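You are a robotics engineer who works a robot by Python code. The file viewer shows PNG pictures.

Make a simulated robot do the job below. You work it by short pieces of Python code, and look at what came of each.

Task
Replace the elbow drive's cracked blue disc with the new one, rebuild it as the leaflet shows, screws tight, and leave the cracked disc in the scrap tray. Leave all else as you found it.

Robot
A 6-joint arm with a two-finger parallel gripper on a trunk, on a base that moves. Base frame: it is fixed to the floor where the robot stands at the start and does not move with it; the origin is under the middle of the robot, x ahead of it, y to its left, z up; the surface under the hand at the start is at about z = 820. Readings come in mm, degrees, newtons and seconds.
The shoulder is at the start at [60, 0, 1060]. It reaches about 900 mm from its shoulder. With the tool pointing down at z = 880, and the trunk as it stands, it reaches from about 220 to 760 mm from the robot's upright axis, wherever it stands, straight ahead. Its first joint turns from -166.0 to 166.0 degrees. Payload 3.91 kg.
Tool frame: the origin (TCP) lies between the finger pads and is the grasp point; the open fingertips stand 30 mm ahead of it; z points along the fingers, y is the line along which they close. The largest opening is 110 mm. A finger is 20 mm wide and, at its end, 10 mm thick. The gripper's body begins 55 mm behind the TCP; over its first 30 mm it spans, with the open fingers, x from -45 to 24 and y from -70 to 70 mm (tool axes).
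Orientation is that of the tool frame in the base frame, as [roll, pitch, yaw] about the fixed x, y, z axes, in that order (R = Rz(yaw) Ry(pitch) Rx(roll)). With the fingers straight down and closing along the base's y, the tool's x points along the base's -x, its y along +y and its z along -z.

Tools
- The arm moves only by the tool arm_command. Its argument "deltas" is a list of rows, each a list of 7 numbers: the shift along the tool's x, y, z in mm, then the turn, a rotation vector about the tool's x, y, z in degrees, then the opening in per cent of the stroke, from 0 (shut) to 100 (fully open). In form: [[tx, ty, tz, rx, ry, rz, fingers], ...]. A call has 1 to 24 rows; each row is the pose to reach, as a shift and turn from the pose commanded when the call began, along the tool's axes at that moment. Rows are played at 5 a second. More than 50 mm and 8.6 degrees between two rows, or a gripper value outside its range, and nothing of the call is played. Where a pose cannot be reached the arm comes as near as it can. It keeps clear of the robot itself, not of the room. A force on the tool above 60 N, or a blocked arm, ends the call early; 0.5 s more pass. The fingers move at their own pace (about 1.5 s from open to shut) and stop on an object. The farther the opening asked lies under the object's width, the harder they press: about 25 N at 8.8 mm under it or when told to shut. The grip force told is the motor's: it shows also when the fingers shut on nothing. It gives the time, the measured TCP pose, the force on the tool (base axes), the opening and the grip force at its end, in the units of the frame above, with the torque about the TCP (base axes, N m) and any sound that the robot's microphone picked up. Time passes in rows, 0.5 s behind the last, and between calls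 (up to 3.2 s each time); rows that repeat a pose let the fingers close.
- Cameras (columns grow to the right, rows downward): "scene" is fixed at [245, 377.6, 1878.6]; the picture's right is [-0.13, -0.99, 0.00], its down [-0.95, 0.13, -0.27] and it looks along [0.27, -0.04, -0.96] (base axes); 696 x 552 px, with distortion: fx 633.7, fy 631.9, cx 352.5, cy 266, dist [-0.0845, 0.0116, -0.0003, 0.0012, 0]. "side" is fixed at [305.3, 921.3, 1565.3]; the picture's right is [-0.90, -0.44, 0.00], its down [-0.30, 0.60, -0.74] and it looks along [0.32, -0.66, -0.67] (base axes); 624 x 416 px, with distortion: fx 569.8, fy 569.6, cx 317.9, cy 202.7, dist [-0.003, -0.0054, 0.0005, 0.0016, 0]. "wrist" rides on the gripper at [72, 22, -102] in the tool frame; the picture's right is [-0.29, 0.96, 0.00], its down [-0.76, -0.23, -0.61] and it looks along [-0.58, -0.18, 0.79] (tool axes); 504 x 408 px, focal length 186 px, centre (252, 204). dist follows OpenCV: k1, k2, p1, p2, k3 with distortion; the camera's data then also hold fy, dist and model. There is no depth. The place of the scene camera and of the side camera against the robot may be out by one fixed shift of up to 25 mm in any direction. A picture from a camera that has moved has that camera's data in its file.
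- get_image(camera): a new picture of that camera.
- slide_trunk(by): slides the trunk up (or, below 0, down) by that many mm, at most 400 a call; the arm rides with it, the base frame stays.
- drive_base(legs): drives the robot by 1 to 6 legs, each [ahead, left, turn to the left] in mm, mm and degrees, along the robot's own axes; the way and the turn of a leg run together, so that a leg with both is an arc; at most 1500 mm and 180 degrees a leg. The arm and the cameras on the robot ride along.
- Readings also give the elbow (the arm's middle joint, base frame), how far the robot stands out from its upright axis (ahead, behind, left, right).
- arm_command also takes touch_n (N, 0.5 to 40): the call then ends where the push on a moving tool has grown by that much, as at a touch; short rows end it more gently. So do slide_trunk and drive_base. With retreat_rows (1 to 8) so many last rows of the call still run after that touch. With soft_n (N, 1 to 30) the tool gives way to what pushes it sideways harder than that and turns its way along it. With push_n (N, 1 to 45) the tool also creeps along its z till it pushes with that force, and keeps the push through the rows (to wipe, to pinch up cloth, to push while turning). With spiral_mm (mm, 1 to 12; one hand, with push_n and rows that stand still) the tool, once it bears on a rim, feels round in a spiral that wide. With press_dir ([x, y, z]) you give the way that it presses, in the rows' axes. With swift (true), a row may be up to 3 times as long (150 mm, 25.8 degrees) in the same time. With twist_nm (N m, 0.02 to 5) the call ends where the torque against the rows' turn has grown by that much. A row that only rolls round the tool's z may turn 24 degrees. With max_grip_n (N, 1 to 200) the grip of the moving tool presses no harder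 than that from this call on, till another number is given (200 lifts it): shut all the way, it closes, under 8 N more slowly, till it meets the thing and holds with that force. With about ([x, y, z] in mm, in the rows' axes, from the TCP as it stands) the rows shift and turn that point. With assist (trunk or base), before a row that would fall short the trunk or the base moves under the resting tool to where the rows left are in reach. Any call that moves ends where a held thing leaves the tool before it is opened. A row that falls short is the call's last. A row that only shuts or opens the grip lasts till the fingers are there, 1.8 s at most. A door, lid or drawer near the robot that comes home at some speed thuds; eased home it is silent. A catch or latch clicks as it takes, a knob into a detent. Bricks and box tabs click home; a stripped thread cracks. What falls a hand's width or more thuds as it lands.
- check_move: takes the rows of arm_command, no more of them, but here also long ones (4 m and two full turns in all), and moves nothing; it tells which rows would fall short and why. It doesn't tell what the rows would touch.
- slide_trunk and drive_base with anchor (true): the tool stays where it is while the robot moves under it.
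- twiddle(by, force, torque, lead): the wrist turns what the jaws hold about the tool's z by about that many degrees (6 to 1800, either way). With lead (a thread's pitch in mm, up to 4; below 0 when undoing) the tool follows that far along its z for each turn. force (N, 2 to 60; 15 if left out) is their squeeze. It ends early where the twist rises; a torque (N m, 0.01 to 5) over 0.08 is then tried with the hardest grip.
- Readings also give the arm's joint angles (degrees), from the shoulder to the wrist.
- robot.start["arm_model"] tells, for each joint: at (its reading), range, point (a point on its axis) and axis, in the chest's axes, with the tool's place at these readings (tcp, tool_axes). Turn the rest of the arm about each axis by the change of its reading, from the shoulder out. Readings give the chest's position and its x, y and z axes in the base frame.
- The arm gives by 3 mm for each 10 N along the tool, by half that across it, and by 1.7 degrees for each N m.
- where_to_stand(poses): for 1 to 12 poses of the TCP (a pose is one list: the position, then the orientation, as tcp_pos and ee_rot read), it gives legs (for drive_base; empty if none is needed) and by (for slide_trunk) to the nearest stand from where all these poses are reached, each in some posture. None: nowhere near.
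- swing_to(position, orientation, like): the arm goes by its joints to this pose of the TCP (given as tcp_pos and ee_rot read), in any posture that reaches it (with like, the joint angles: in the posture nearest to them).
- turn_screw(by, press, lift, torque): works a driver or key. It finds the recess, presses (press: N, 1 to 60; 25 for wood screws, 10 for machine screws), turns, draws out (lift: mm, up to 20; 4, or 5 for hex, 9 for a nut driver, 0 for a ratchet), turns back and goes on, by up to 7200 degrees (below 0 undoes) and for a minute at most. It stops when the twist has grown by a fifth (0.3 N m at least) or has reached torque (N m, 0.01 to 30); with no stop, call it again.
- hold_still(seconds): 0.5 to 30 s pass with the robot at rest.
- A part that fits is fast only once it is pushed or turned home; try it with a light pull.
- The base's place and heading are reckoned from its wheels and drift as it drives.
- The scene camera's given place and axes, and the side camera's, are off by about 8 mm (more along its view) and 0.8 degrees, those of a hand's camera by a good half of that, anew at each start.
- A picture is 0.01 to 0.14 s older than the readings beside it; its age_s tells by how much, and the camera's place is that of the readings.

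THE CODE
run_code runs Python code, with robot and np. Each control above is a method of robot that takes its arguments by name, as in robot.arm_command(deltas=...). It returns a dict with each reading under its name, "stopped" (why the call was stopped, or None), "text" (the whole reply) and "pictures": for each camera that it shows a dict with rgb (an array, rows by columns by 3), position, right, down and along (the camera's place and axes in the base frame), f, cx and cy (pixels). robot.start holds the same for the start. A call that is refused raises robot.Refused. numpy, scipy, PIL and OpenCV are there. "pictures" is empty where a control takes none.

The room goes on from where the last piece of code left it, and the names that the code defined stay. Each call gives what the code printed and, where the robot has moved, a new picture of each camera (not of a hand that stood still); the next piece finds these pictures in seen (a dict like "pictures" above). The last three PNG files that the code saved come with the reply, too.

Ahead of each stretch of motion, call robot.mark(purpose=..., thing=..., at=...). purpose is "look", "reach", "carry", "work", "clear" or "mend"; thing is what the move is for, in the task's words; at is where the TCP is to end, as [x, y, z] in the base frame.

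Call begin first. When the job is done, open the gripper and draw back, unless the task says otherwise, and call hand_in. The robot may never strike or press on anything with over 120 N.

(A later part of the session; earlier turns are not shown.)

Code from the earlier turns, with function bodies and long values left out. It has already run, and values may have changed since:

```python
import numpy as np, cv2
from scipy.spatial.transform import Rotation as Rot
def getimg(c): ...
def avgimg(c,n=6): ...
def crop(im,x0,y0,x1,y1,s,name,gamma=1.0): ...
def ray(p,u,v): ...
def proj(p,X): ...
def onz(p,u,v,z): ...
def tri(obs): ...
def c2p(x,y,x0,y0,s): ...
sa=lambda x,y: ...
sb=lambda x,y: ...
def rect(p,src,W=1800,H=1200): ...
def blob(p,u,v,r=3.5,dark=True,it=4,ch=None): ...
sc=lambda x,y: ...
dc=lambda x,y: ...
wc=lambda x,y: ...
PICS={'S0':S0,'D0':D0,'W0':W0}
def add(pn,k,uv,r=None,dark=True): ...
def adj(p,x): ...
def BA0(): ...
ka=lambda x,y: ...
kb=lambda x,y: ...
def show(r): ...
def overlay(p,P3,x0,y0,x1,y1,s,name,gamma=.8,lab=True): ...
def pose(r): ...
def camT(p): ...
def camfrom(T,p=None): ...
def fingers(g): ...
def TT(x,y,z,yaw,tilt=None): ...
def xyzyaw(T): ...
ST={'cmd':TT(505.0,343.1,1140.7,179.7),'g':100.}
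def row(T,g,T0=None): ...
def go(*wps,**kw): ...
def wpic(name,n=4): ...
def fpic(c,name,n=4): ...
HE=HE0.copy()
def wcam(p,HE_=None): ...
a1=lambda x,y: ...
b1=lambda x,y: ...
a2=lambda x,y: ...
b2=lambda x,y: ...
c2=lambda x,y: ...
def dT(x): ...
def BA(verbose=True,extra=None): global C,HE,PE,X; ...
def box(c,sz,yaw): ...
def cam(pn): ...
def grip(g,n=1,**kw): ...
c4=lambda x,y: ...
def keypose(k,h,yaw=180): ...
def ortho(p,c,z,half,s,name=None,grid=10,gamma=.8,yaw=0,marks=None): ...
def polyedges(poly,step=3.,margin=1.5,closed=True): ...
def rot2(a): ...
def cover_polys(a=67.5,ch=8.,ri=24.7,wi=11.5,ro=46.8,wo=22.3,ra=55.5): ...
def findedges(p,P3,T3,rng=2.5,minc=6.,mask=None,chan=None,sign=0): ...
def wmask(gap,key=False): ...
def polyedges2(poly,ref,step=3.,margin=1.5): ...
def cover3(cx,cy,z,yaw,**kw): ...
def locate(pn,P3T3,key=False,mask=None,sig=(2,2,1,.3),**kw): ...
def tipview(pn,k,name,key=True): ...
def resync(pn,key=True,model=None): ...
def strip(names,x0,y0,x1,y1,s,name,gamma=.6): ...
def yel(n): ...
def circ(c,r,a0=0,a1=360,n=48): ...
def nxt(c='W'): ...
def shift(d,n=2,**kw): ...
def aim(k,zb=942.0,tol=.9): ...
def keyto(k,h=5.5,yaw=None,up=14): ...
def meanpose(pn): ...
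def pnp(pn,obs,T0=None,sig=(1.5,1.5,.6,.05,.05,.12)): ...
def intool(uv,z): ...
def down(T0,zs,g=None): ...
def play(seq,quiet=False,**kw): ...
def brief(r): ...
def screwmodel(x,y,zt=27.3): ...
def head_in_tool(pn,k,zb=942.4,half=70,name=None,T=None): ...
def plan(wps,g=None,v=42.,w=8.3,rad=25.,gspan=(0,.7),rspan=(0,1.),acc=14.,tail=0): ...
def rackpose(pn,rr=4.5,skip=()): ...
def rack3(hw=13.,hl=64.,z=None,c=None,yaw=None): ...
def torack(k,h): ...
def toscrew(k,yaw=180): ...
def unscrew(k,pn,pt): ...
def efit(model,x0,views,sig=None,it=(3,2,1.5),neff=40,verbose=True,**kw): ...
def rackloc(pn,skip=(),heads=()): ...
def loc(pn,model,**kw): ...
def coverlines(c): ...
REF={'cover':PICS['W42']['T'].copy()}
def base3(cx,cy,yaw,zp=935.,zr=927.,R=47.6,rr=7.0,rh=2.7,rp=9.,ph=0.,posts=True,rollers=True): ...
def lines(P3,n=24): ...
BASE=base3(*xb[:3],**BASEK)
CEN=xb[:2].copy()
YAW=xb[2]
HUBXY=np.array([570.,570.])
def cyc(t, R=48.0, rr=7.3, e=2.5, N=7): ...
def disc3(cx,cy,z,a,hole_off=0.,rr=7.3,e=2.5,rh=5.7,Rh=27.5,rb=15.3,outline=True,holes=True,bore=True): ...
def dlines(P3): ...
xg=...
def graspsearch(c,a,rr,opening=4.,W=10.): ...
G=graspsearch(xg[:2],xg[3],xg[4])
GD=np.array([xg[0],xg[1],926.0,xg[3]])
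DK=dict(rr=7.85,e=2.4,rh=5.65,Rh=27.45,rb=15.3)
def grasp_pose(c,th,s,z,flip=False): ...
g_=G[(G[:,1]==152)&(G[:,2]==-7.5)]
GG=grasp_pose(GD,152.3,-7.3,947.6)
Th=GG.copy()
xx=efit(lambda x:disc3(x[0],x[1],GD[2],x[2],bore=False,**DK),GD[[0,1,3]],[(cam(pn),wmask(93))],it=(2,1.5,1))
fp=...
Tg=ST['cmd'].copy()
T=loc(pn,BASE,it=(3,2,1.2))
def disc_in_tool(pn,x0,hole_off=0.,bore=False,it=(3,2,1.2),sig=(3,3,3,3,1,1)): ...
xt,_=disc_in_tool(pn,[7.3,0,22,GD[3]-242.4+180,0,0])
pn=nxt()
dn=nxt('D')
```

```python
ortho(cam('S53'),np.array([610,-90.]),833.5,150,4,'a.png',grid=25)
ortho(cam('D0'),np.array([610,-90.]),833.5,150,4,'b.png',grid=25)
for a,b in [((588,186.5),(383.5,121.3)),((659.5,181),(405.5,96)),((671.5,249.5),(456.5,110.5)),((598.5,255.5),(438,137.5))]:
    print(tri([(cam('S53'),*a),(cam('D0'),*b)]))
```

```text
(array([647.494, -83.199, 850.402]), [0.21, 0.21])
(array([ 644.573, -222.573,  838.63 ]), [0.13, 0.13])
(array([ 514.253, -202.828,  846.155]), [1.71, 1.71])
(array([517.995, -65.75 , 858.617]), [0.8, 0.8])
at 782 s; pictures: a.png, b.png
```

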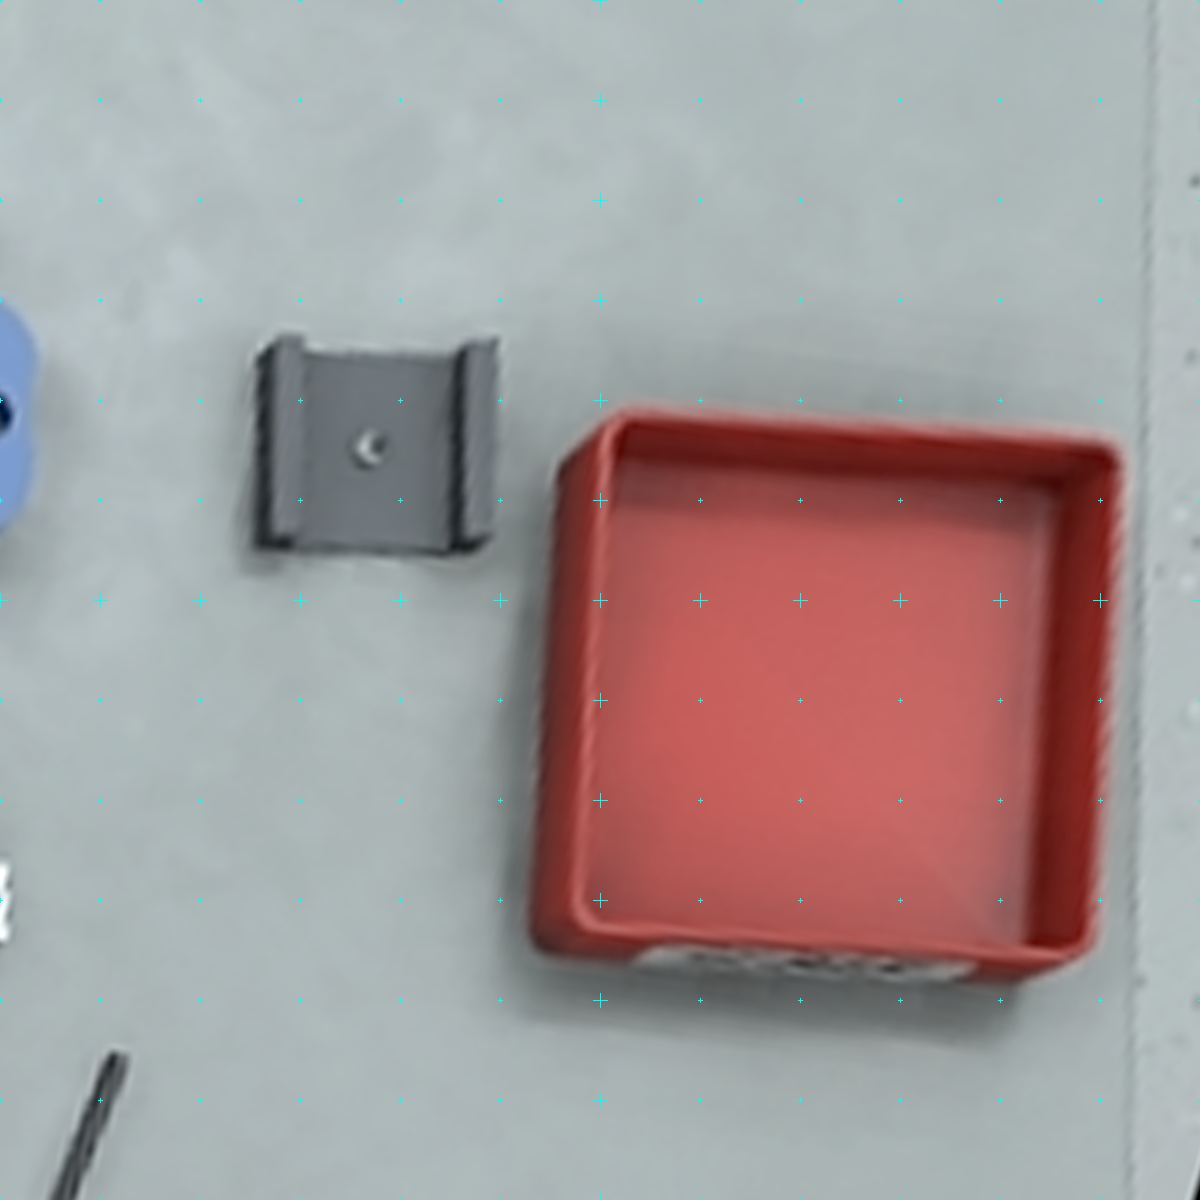

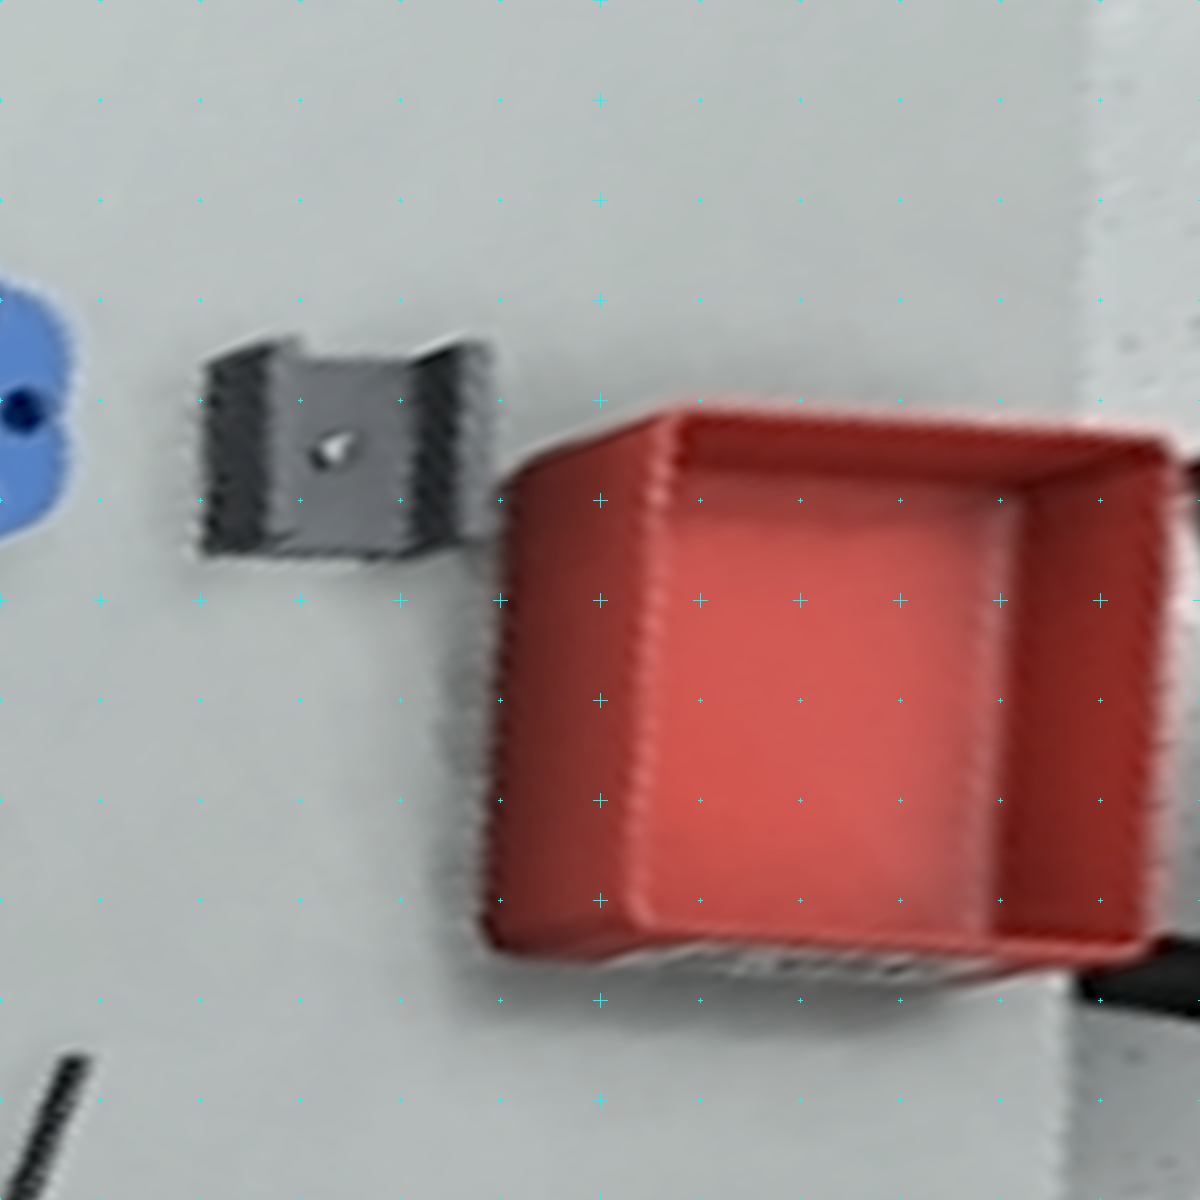

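```python
GRXY=np.array([655.5,-25.5])
robot.mark(purpose='carry',thing='green disc to the small rest',at=[*GRXY,865])
r=go(TT(*Tg[:2,3],1005,0),TT(590,200,995,0),TT(*GRXY,930,0),TT(*GRXY,875,242.3),rad=22,acc=9,v=38)
r=play(down(ST['cmd'],[872,869.5,867.5,865.5,863.5,861.5,859.5]),touch_n=3.5)
print(xyzyaw(ST['cmd'])); REF['greenrest']=ST['cmd'].copy()
pn=nxt(); wpic(pn); sn=nxt('S'); fpic('scene',sn,8); dn=nxt('D'); fpic('side',dn,8); print(pn,sn,dn)
xt2,_=disc_in_tool(pn,xt)
ortho(cam(sn),CEN,916,62,10,'a.png',yaw=YAW); crop(PICS[dn]['rgb'],305,215,400,295,14,'b.png',.7)
```

```text
t: 786.6 | tcp_pos: [655.5, -24.5, 873.7] | ee_rot: [179.9, 0.0, -117.6] | force: [-0.4, 0.5, 0.3] | wrist_torque: [0.0, -0.01, 0.05] | finger_gap: 84.4 | finger_force: 24.3
t: 788.3 | tcp_pos: [654.9, -25.9, 865.1] | ee_rot: [179.9, 0.0, -117.6] | force: [0.0, 1.0, -0.2] | wrist_torque: [0.02, 0.02, -0.02] | finger_gap: 84.4 | finger_force: 24.2 | stopped in row 6: the force on the tool changed by as much as was asked; the commanded pose now lies on the row's line, as far along as the tool got
[655.5 -25.5 865.1 242.3   0.    0. ]
W59 cmd [655.5 -25.5 865.1 242.3   0.    0. ] 
  read-cmd [-0.6   -0.4    0.     0.1    0.046  0.089] cam-cmd [-0.101  0.728  1.78   0.046  0.092  0.116]
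W59 S60 D61
  efit n [241] med px [0.13]
  disc in tool [ 7.529  0.204 21.879 26.373  0.435  0.162]
at 788 s; pictures: scene, wrist, side, a.png, b.png
```

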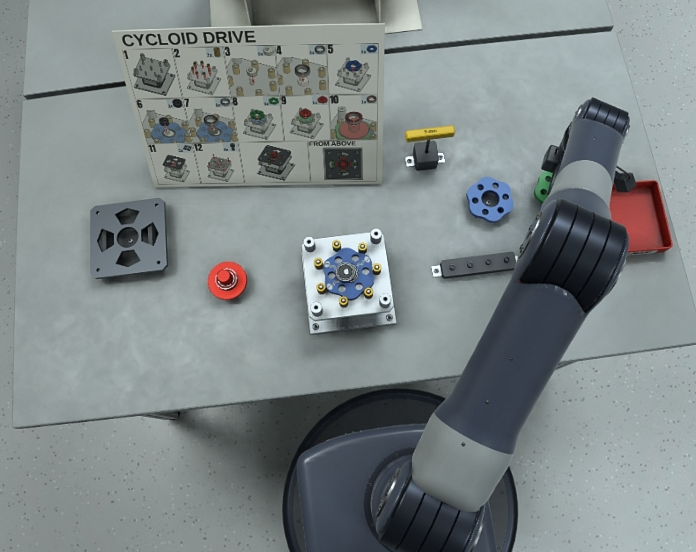

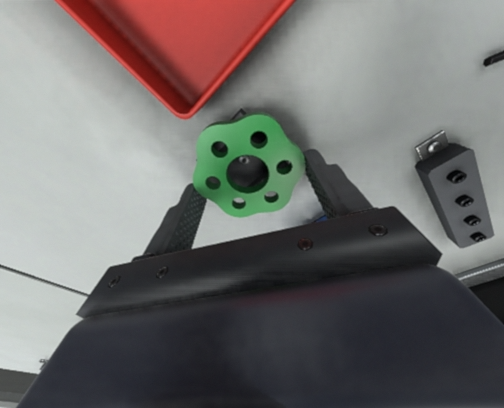

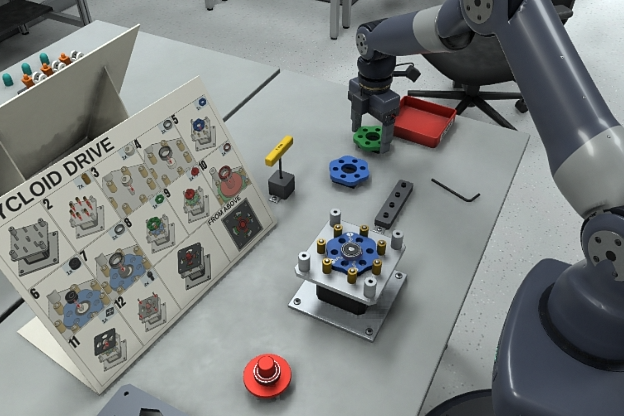

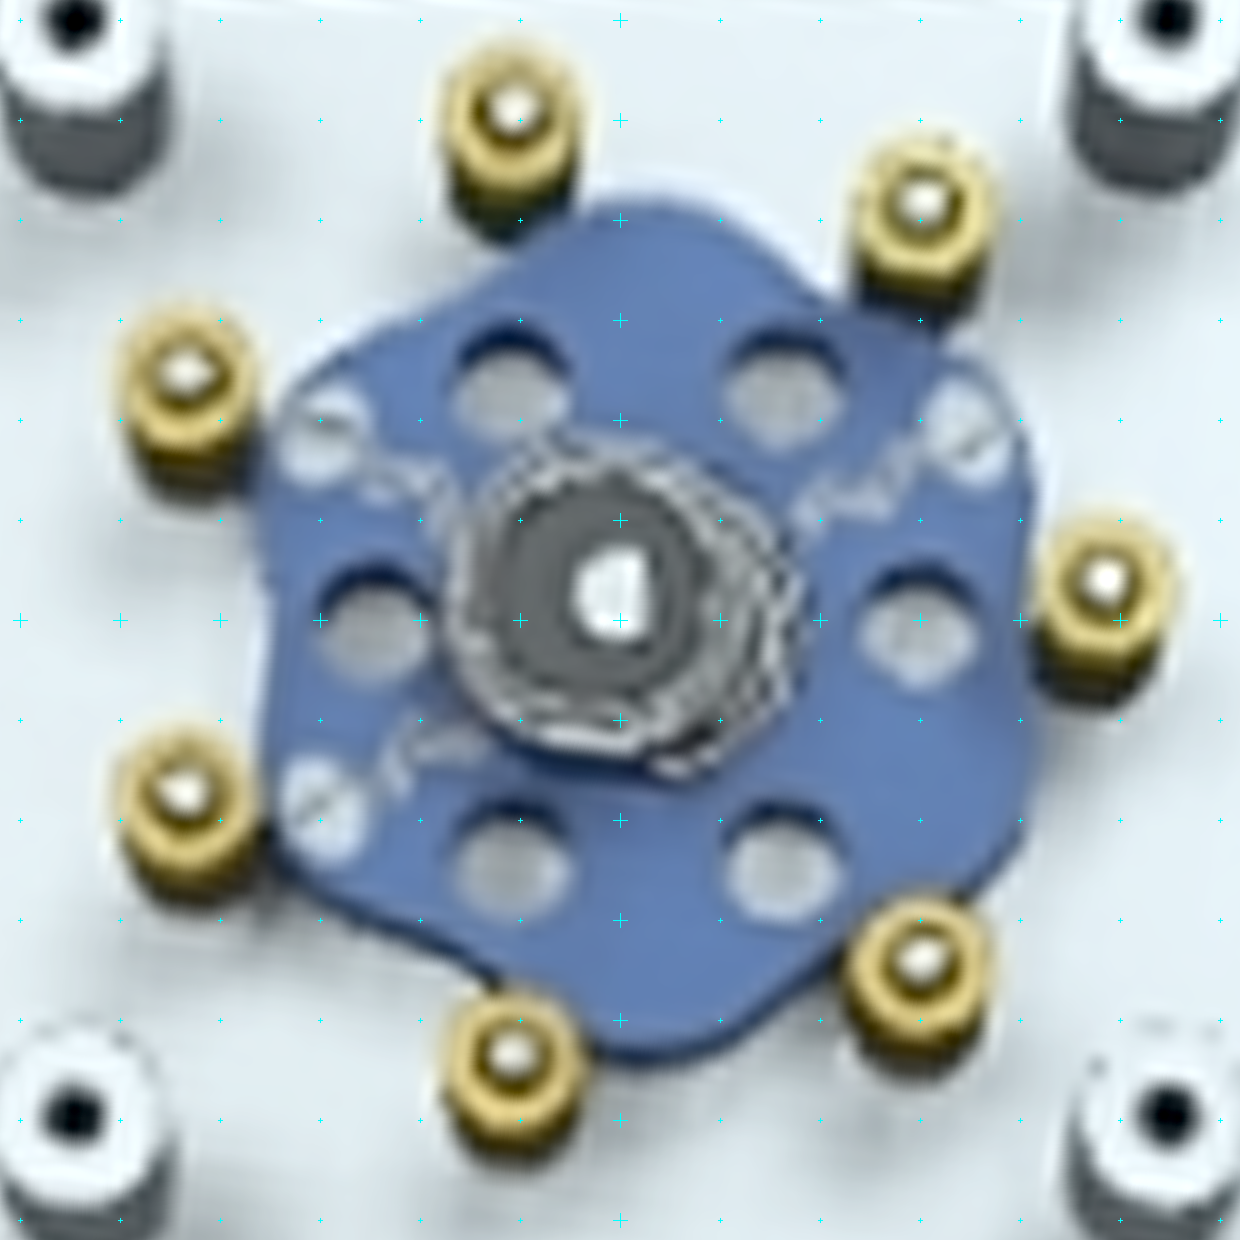

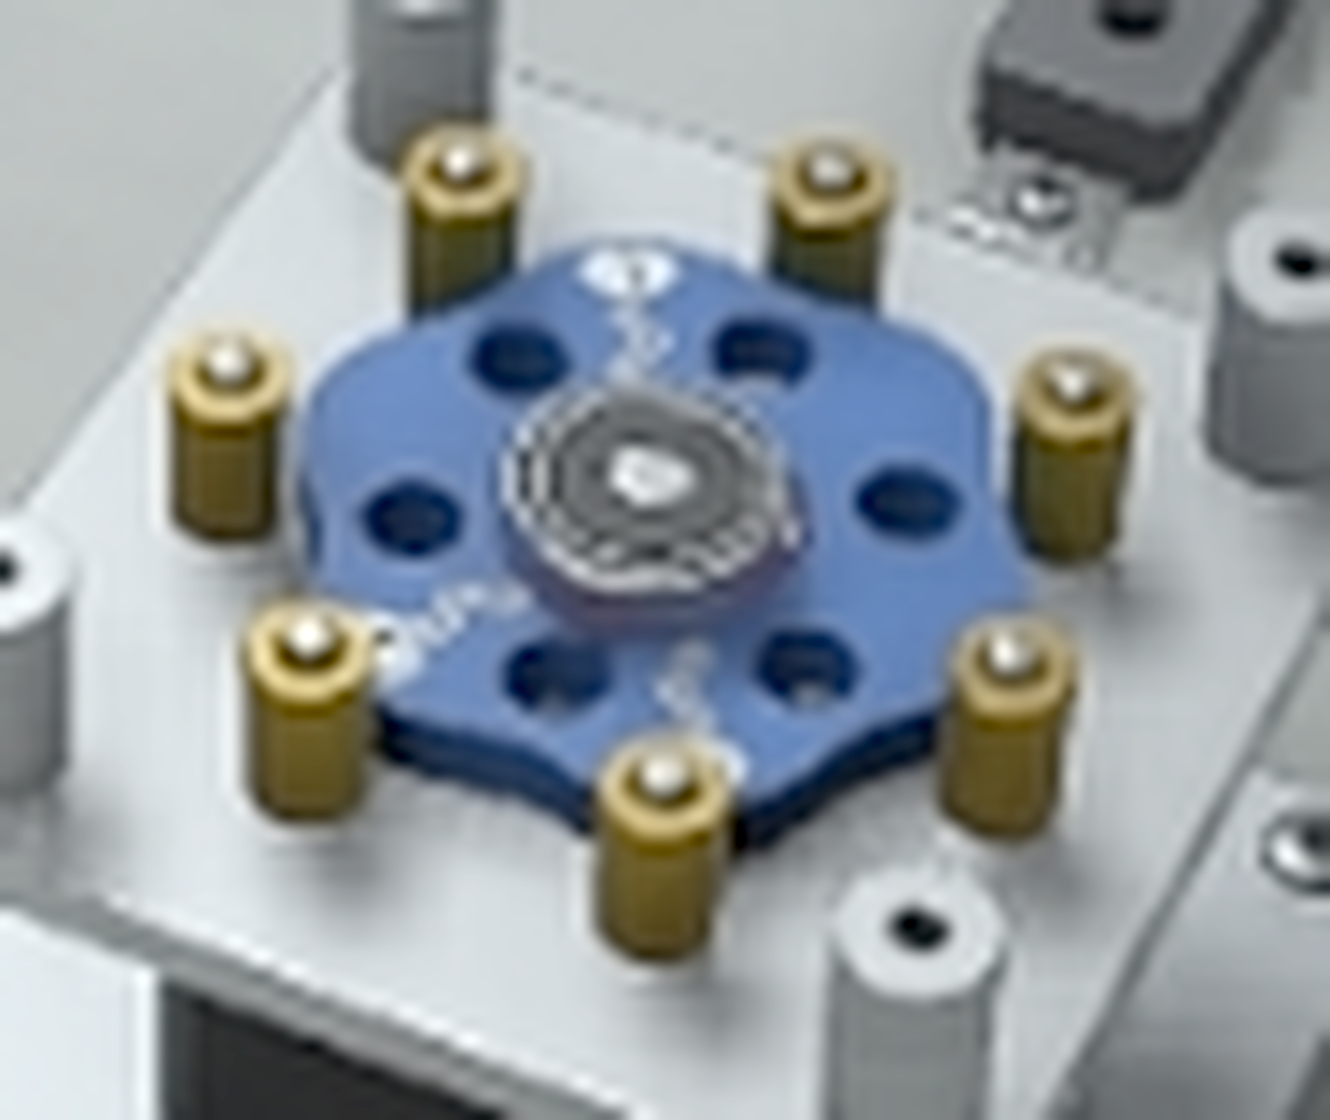

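```python
xbl=efit(lambda x:disc3(*x[:4],hole_off=30,bore=False,**DK),[CEN[0],CEN[1]-2.5,916,YAW],[(cam('S60'),None),(cam('D61'),None)],it=(1.5,1.2,1)); print(xbl,'ecc',rot2(-YAW)@(xbl[:2]-CEN))
BD=xbl.copy()
G=graspsearch(BD[:2],BD[3],7.85)
good=G[(G[:,0]>1.8)]
print('clear th s v1 v2 u1 u2')
for th in np.unique(good[:,1]):
    g=good[good[:,1]==th]; print(g[np.argmax(g[:,0])], 'min|s|',g[np.argmin(np.abs(g[:,2]))][[0,2,3,4]])
```

```text
efit n [251, 254] med px [0.23, 0.09]
[532.36  362.216 915.876  -0.981] ecc [-0.025 -2.73 ]
clear th s v1 v2 u1 u2
[  3.066   0.     -7.5    -0.337   0.337  42.646 -42.646] min|s| [ 2.066 -6.5   -0.337  0.337]
[  2.243   1.     -7.5    -0.885   0.885  42.635 -42.635] min|s| [ 2.243 -7.5   -0.885  0.885]
[  2.319  23.     12.5    14.419  10.29   37.857 -40.468] min|s| [ 1.819 12.    14.419 10.29 ]
[  3.098  24.     12.5    14.084  10.636  38.106 -40.286] min|s| [ 2.16  11.5   14.084 10.636]
[  2.979  25.     12.     13.747  10.981  38.349 -40.097] min|s| [ 1.979 11.    13.747 10.981]
[  2.182  26.     12.     13.576  11.326  38.587 -39.901] min|s| [ 2.182 12.    13.576 11.326]
[  2.272  49.     -8.      1.292  -4.5    41.983 -42.263] min|s| [ 2.272 -8.     1.292 -4.5  ]
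[  3.054  50.     -8.      1.292  -3.956  42.129 -42.337] min|s| [ 2.054 -7.     2.228 -3.956]
[  3.348  51.     -8.5     0.741  -3.605  42.176 -42.402] min|s| [ 1.848 -7.     2.251 -3.605]
[  2.989  52.     -9.      0.19   -3.059  42.215 -42.46 ] min|s| [ 1.989 -8.     1.13  -3.059]
[  2.229  53.     -9.5    -0.361  -2.709  42.246 -42.51 ] min|s| [ 2.128 -9.     0.202 -2.709]
[  1.898  73.     11.5     2.319   6.065  39.851 -41.9  ] min|s| [ 1.898 11.5    2.319  6.065]
[  2.662  74.     11.5     2.207   6.604  39.615 -41.789] min|s| [ 2.269 11.     1.769  6.604]
[  3.137  75.     11.      1.808   6.954  39.513 -41.671] min|s| [ 2.137 10.     0.779  6.954]
[  3.089  76.     10.5     1.266   7.303  39.473 -41.546] min|s| [ 2.002  9.    -0.217  7.303]
[  2.412  77.     10.      0.727   7.839  39.426 -41.414] min|s| [1.912 9.5   0.279 7.839]
[  2.477 101.    -10.5    -1.302  -7.866  39.167 -41.408] min|s| [ 1.912 -9.5   -0.253 -7.866]
[  3.182 102.    -10.5    -1.241  -7.33   39.474 -41.541] min|s| [ 1.898 -9.     0.244 -7.33 ]
[  3.033 103.    -11.     -1.783  -6.981  39.514 -41.667] min|s| [  2.033 -10.     -0.753  -6.981]
[  2.638 104.    -11.5    -2.326  -6.632  39.547 -41.785] min|s| [  2.165 -11.     -1.743  -6.632]
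[  2.231 125.      9.5     0.202   2.681  42.278 -42.512] min|s| [ 2.223  9.    -0.174  2.681]
[  3.084 126.      9.     -0.163   3.032  42.216 -42.462] min|s| [ 2.084  8.    -1.293  3.032]
[  3.441 127.      8.5    -0.714   3.577  42.177 -42.404] min|s| [ 1.941  7.    -2.224  3.577]
[  3.043 128.      8.     -1.264   3.928  42.13  -42.339] min|s| [ 2.043  7.    -2.2    3.928]
[  2.26  129.      8.     -1.265   4.472  41.984 -42.266] min|s| [ 2.26   8.    -1.265  4.472]
[  2.21  152.    -12.    -13.551 -11.352  38.596 -39.894] min|s| [  2.21  -12.    -13.551 -11.352]
[  3.008 153.    -12.    -13.722 -11.007  38.358 -40.09 ] min|s| [  2.008 -11.    -13.722 -11.007]
[  3.049 154.    -12.5   -14.06  -10.662  38.115 -40.279] min|s| [  2.085 -11.5   -14.06  -10.662]
[  2.245 155.    -12.5   -14.395 -10.317  37.867 -40.461] min|s| [  2.245 -12.5   -14.395 -10.317]
[  2.297 177.      7.5     0.913  -0.913  42.634 -42.634] min|s| [ 2.297  7.5    0.913 -0.913]
[  3.119 178.      7.5     0.365  -0.365  42.646 -42.646] min|s| [ 2.119  6.5    0.365 -0.365]
[  3.885 179.      7.5     0.014  -0.014  42.65  -42.65 ] min|s| [ 1.885  5.5    0.014 -0.014]
at 788 s; pictures: none, as the robot has not moved
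```

```python
robot.mark(purpose='clear',thing='green disc on its rest',at=[*GRXY,910])
r=grip(84)
UB=CEN+rot2(YAW)@[0,2.5]; Y2=270+YAW
robot.mark(purpose='reach',thing='upper bearing',at=[*UB,947.7])
r=go(TT(*GRXY,935,0),TT(590,200,995,0),TT(*UB,1000,0),TT(*UB,965,Y2),g=38,gspan=(.15,.7),rspan=(.12,.95),rad=22,acc=10)
pn=nxt(); wpic(pn); T=loc(pn,BASE,it=(4,3,2,1.2)); print(pn)
ortho(cam(pn),UB,926,25,20,'a.png',grid=5,yaw=YAW,marks=[circ([*UB,0],15.5)[0],circ([*UB,0],11)[0]]);
```

```text
t: 788.9 | tcp_pos: [656.9, -24.4, 866.0] | ee_rot: [179.8, 0.0, -117.6] | force: [-0.2, 0.4, -0.1] | mean force: [-0.08, -0.2, 0.04] | wrist_torque: [-0.01, -0.01, -0.02] | finger_gap: 92.1 | finger_force: 0.0
t: 793.0 | tcp_pos: [533.4, 367.7, 964.5] | ee_rot: [179.7, 0.4, -90.8] | force: [0.0, -0.1, 0.4] | wrist_torque: [0.01, 0.04, -0.01] | finger_gap: 41.8 | finger_force: 0.1
W62 cmd [532.479 367.444 965.    268.968   0.      0.   ] 
  read-cmd [ 0.921  0.256 -0.5    0.232  0.404  0.294] cam-cmd [ 0.282 -0.786  0.602 -0.062  0.333  0.286]
  efit n [159] med px [0.22]
  located W62 offset [-0.112 -0.037  1.212 -0.058]
  actual [532.969 367.142 966.263 269.094   0.368   0.29 ] minus cmd [ 0.489 -0.302  1.263  0.126  0.368  0.29 ]
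W62
at 793 s; pictures: scene, wrist, side, a.png
```

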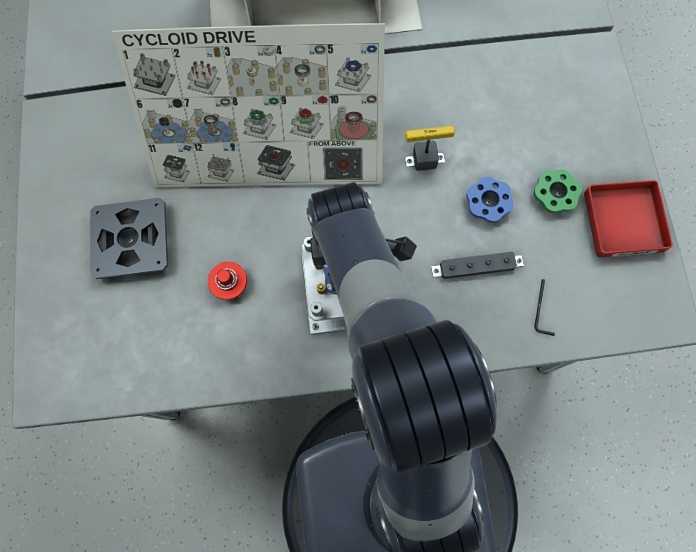

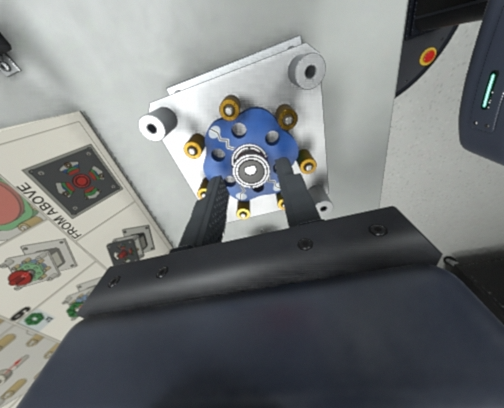

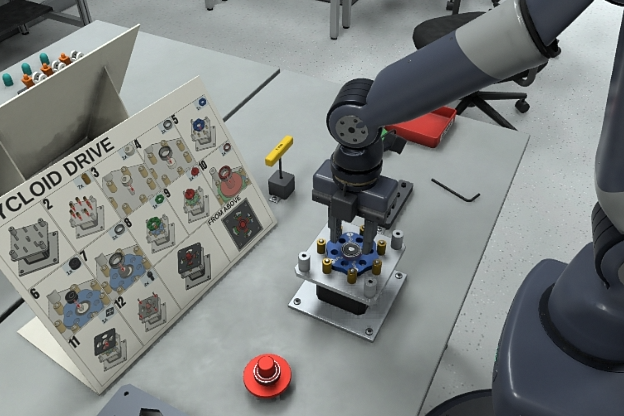

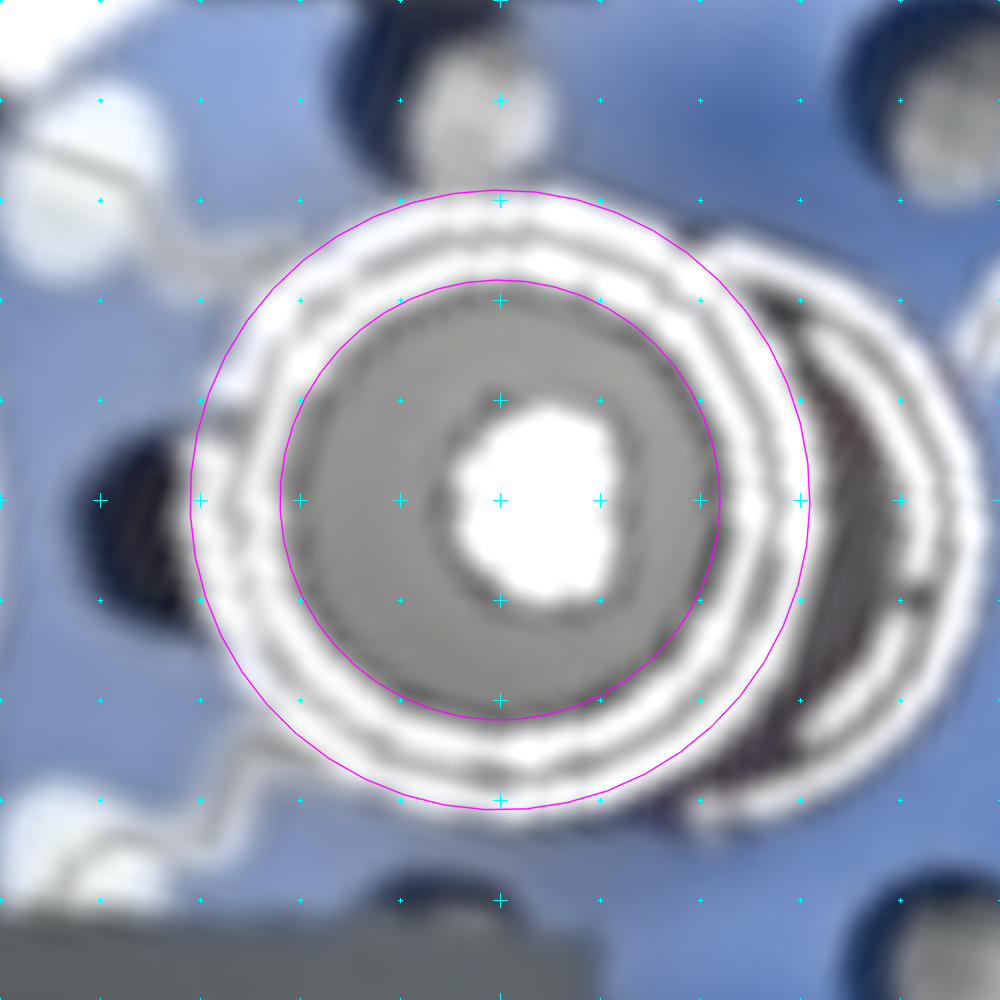

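```python
Tg=ST['cmd'].copy(); Tg[2,3]=947.4; Tg[:2,3]+=[-.1,0]
r=play(plan([Tg],acc=5,g=35)+[(Tg,0.)]*2)
pn=nxt(); wpic(pn); T=loc(pn,BASE,it=(3,2,1.2)); REF['brg']=T.copy(); REF['brgpic']=pn
robot.mark(purpose='carry',thing='upper bearing to the bench',at=[445,190,852])
r=play(down(Tg,[948.6,950.5,953,956,959.5,963,966]),touch_n=8)
pn=nxt(); wpic(pn); dn=nxt('D'); fpic('side',dn); print(pn,dn)
strip([REF['brgpic'],pn],205,125,295,215,10,'a.png',.8); crop(PICS[dn]['rgb'],315,210,390,285,14,'b.png',.7)
```

```text
t: 794.8 | tcp_pos: [533.1, 368.4, 947.1] | ee_rot: [179.7, 0.3, -90.8] | force: [0.2, 0.0, 0.3] | mean force: [0.4, 0.4, 0.1] | wrist_torque: [0.01, 0.0, 0.01] | finger_gap: 31.1 | finger_force: 24.8
W63 cmd [532.379 367.444 947.4   268.968   0.      0.   ] 
  read-cmd [ 0.721  0.956 -0.3    0.232  0.304  0.296] cam-cmd [-0.055  0.891 -1.067 -0.013  0.308  0.384]
  efit n [150] med px [0.21]
  located W63 offset [ 0.158 -0.951  1.188 -0.118]
  actual [532.87  367.417 947.904 269.059   0.306   0.34 ] minus cmd [ 0.491 -0.027  0.504  0.091  0.306  0.34 ]
t: 796.7 | tcp_pos: [531.6, 368.3, 965.8] | ee_rot: [179.7, 0.3, -90.8] | force: [0.0, -0.5, 0.5] | wrist_torque: [-0.01, 0.02, -0.02] | finger_gap: 31.1 | finger_force: 26.0
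W64 cmd [532.379 367.444 966.    268.968   0.      0.   ] 
  read-cmd [-0.779  0.856 -0.2    0.232  0.304  0.296] cam-cmd [-1.448 -0.046  0.404 -0.015  0.232  0.214]
W64 D65
at 797 s; pictures: scene, wrist, side, a.png, b.png
```

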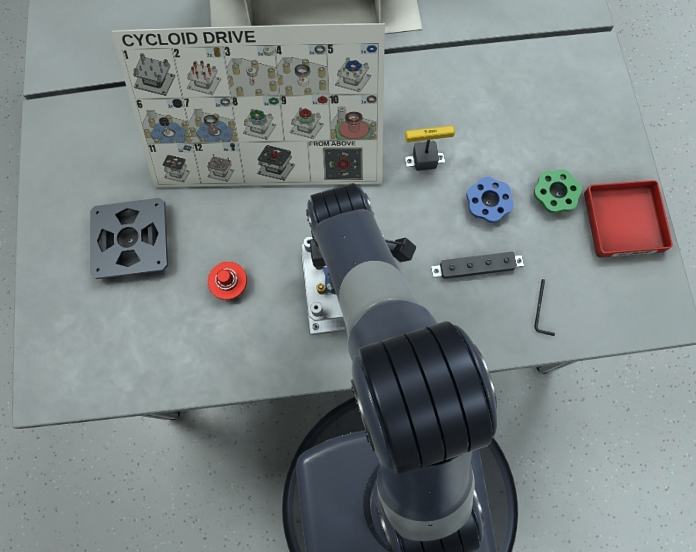

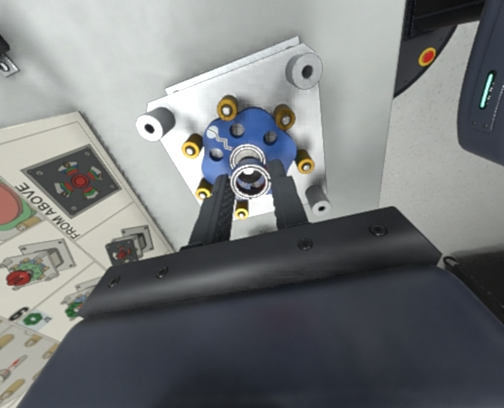

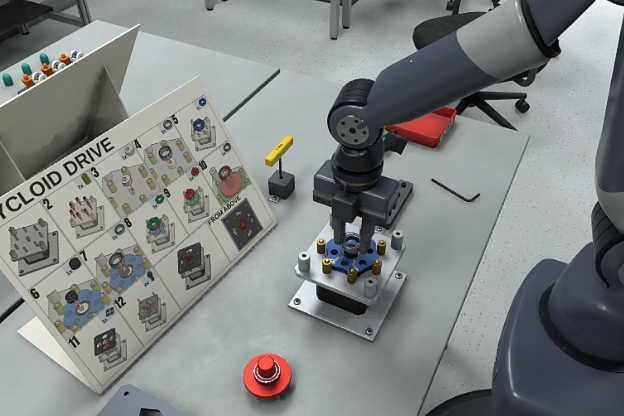

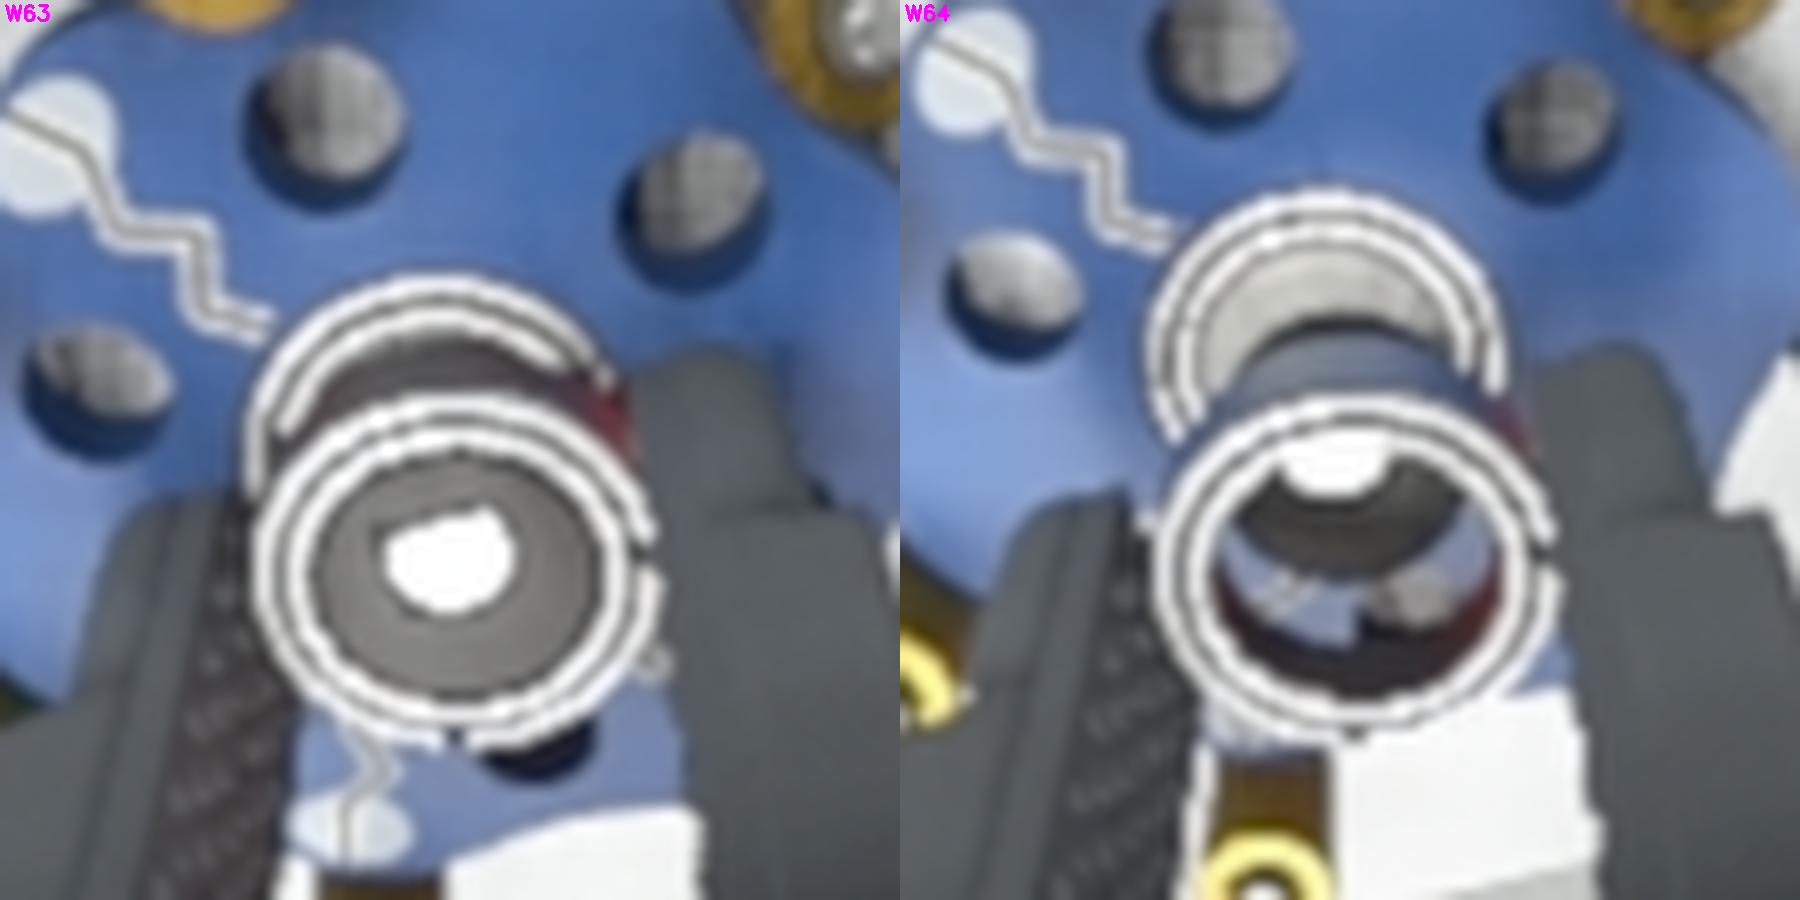

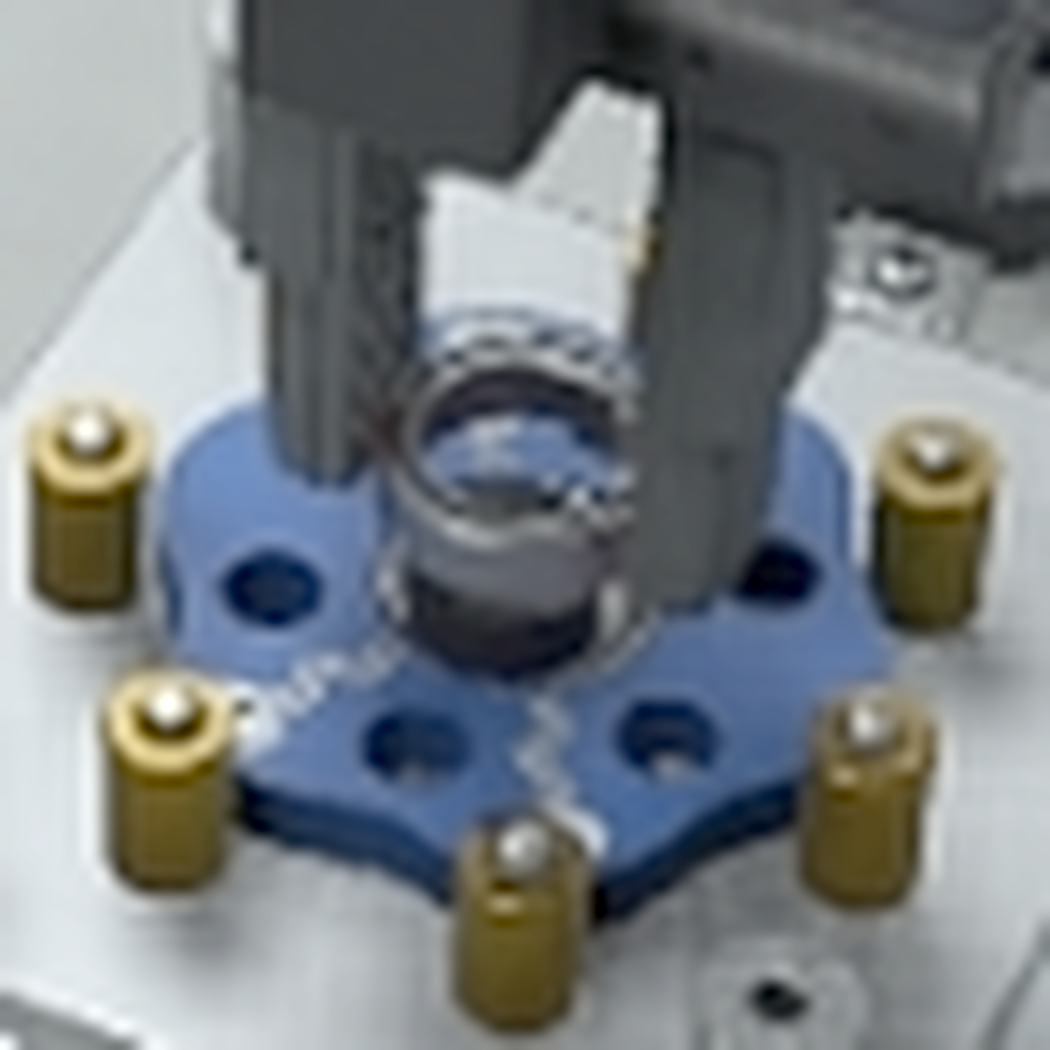

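```python
BRXY=np.array([445.,185.])
r=go(TT(*Tg[:2,3],1000,0),TT(465,235,990,0),TT(*BRXY,925,0),TT(*BRXY,862,Y2),rad=22,acc=9,v=38)
r=play(down(ST['cmd'],[859,856.5,854.5,852.5,850.5,848.5,846.5]),touch_n=3.5)
print(xyzyaw(ST['cmd'])); REF['brgrest']=ST['cmd'].copy()
pn=nxt(); wpic(pn); REF['brgrestpic']=pn; sn=nxt('S'); fpic('scene',sn,8); dn=nxt('D'); fpic('side',dn,8); print(pn,sn,dn)
strip([REF['brgpic'],pn],215,145,285,210,10,'a.png',.8)
```

```text
t: 799.7 | tcp_pos: [446.5, 185.5, 860.6] | ee_rot: [179.8, 0.0, -90.9] | force: [0.0, 0.1, -0.3] | wrist_torque: [-0.01, -0.01, -0.01] | finger_gap: 31.1 | finger_force: 25.0
t: 801.6 | tcp_pos: [445.2, 185.7, 850.6] | ee_rot: [179.8, 0.0, -90.9] | force: [0.9, 0.4, 1.8] | wrist_torque: [-0.04, 0.01, 0.0] | finger_gap: 31.1 | finger_force: 24.9 | stopped in row 7: the force on the tool changed by as much as was asked; the commanded pose now lies on the row's line, as far along as the tool got
[445.    185.    850.6   268.968   0.      0.   ]
W66 cmd [445.    185.    850.6   268.968   0.      0.   ] 
  read-cmd [0.2   0.7   0.    0.132 0.003 0.2  ] cam-cmd [-0.616 -0.815  0.643  0.04   0.099  0.201]
W66 S67 D68
at 802 s; pictures: scene, wrist, side, a.png
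```

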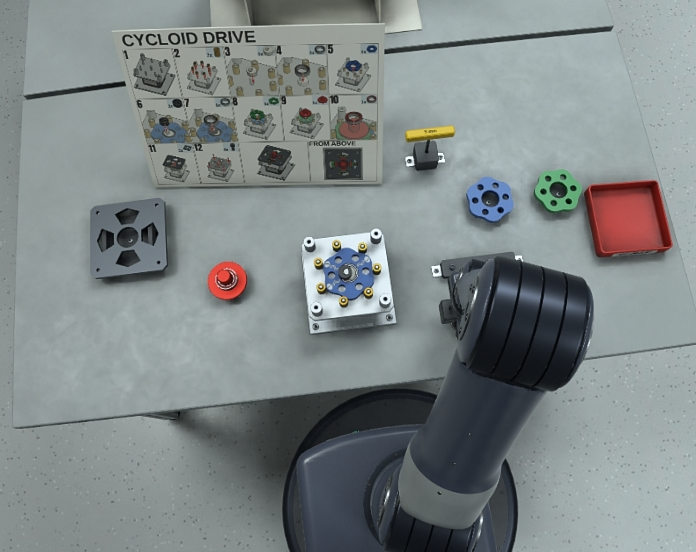

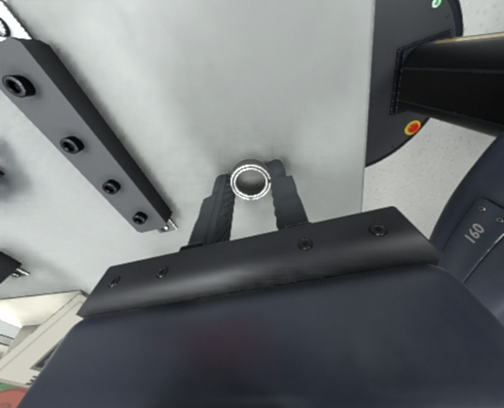

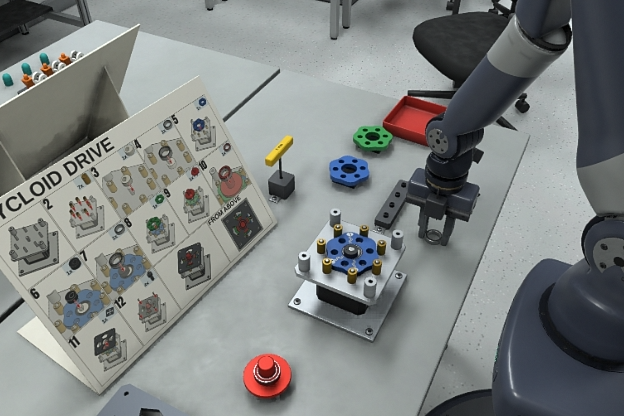

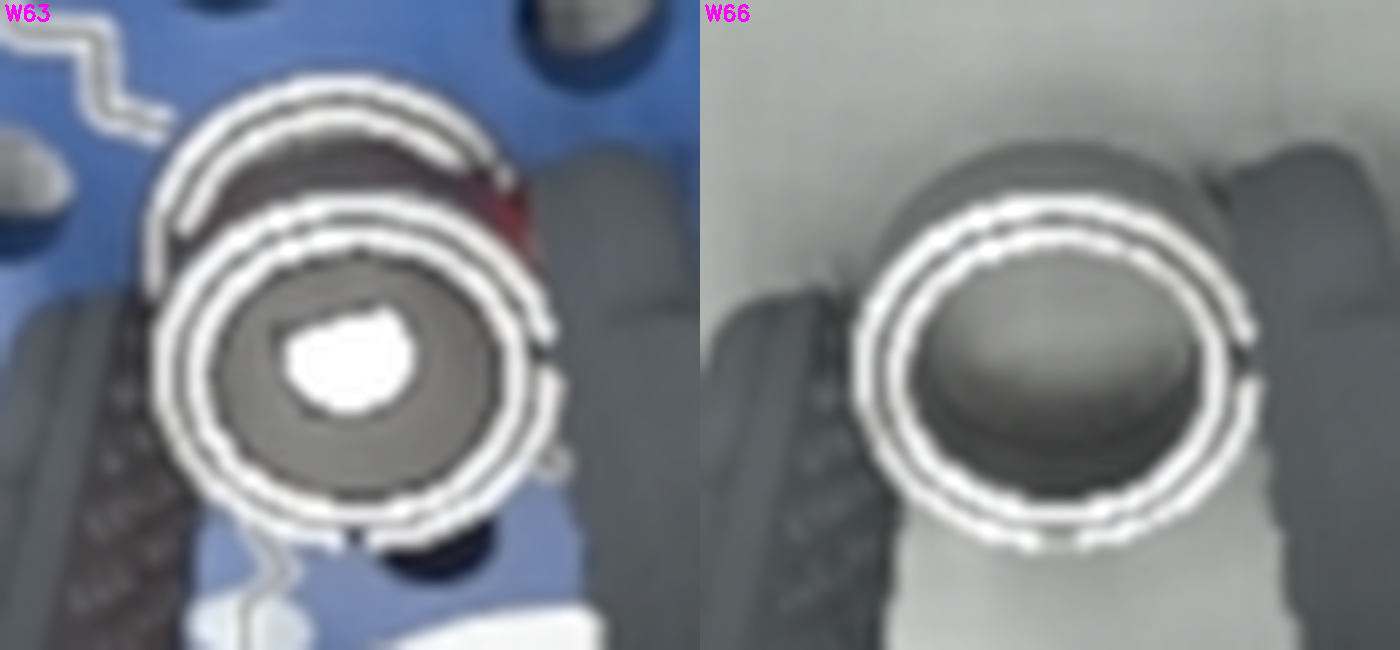

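```python
robot.mark(purpose='clear',thing='upper bearing on the bench',at=[*BRXY,900])
r=grip(37)
robot.mark(purpose='reach',thing='black cam',at=[*UB,947.4])
r=go(TT(*BRXY,930,0),TT(465,240,992,0),TT(*UB,998,0),TT(*UB,962,Y2),g=30,gspan=(.15,.7),rad=22,acc=10)
pn=nxt(); wpic(pn); T=loc(pn,BASE,it=(4,3,2,1.2)); print(pn)
LB=CEN+rot2(YAW)@[0,-2.5]
ortho(cam(pn),UB,926,25,20,'a.png',grid=5,yaw=YAW,marks=[circ([*UB,0],11)[0]]);
ortho(cam(pn),LB,916,25,20,'b.png',grid=5,yaw=YAW,marks=[circ([*LB,0],16)[0]]);
```

```text
t: 802.4 | tcp_pos: [445.6, 185.8, 850.3] | ee_rot: [179.8, 0.0, -90.9] | force: [0.1, -0.5, -0.4] | mean force: [0.16, -0.28, 0.29] | wrist_torque: [0.03, 0.0, 0.01] | finger_gap: 41.0 | finger_force: 0.0
t: 805.1 | tcp_pos: [533.4, 368.0, 961.9] | ee_rot: [180.0, -0.1, -90.9] | force: [0.6, -0.1, 0.2] | wrist_torque: [0.01, 0.01, 0.01] | finger_gap: 32.8 | finger_force: 0.0
W69 cmd [532.479 367.444 962.    268.968   0.      0.   ] 
  read-cmd [ 0.921  0.556 -0.1    0.132 -0.1    0.002] cam-cmd [ 0.147 -0.18  -2.787 -0.003  0.041  0.096]
  efit n [174] med px [0.22]
  located W69 offset [-0.161  0.257  1.706 -0.11 ]
  actual [532.852 367.889 962.262 269.023  -0.029   0.049] minus cmd [ 0.372  0.445  0.262  0.055 -0.029  0.049]
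W69
at 805 s; pictures: scene, wrist, side, a.png, b.png
```

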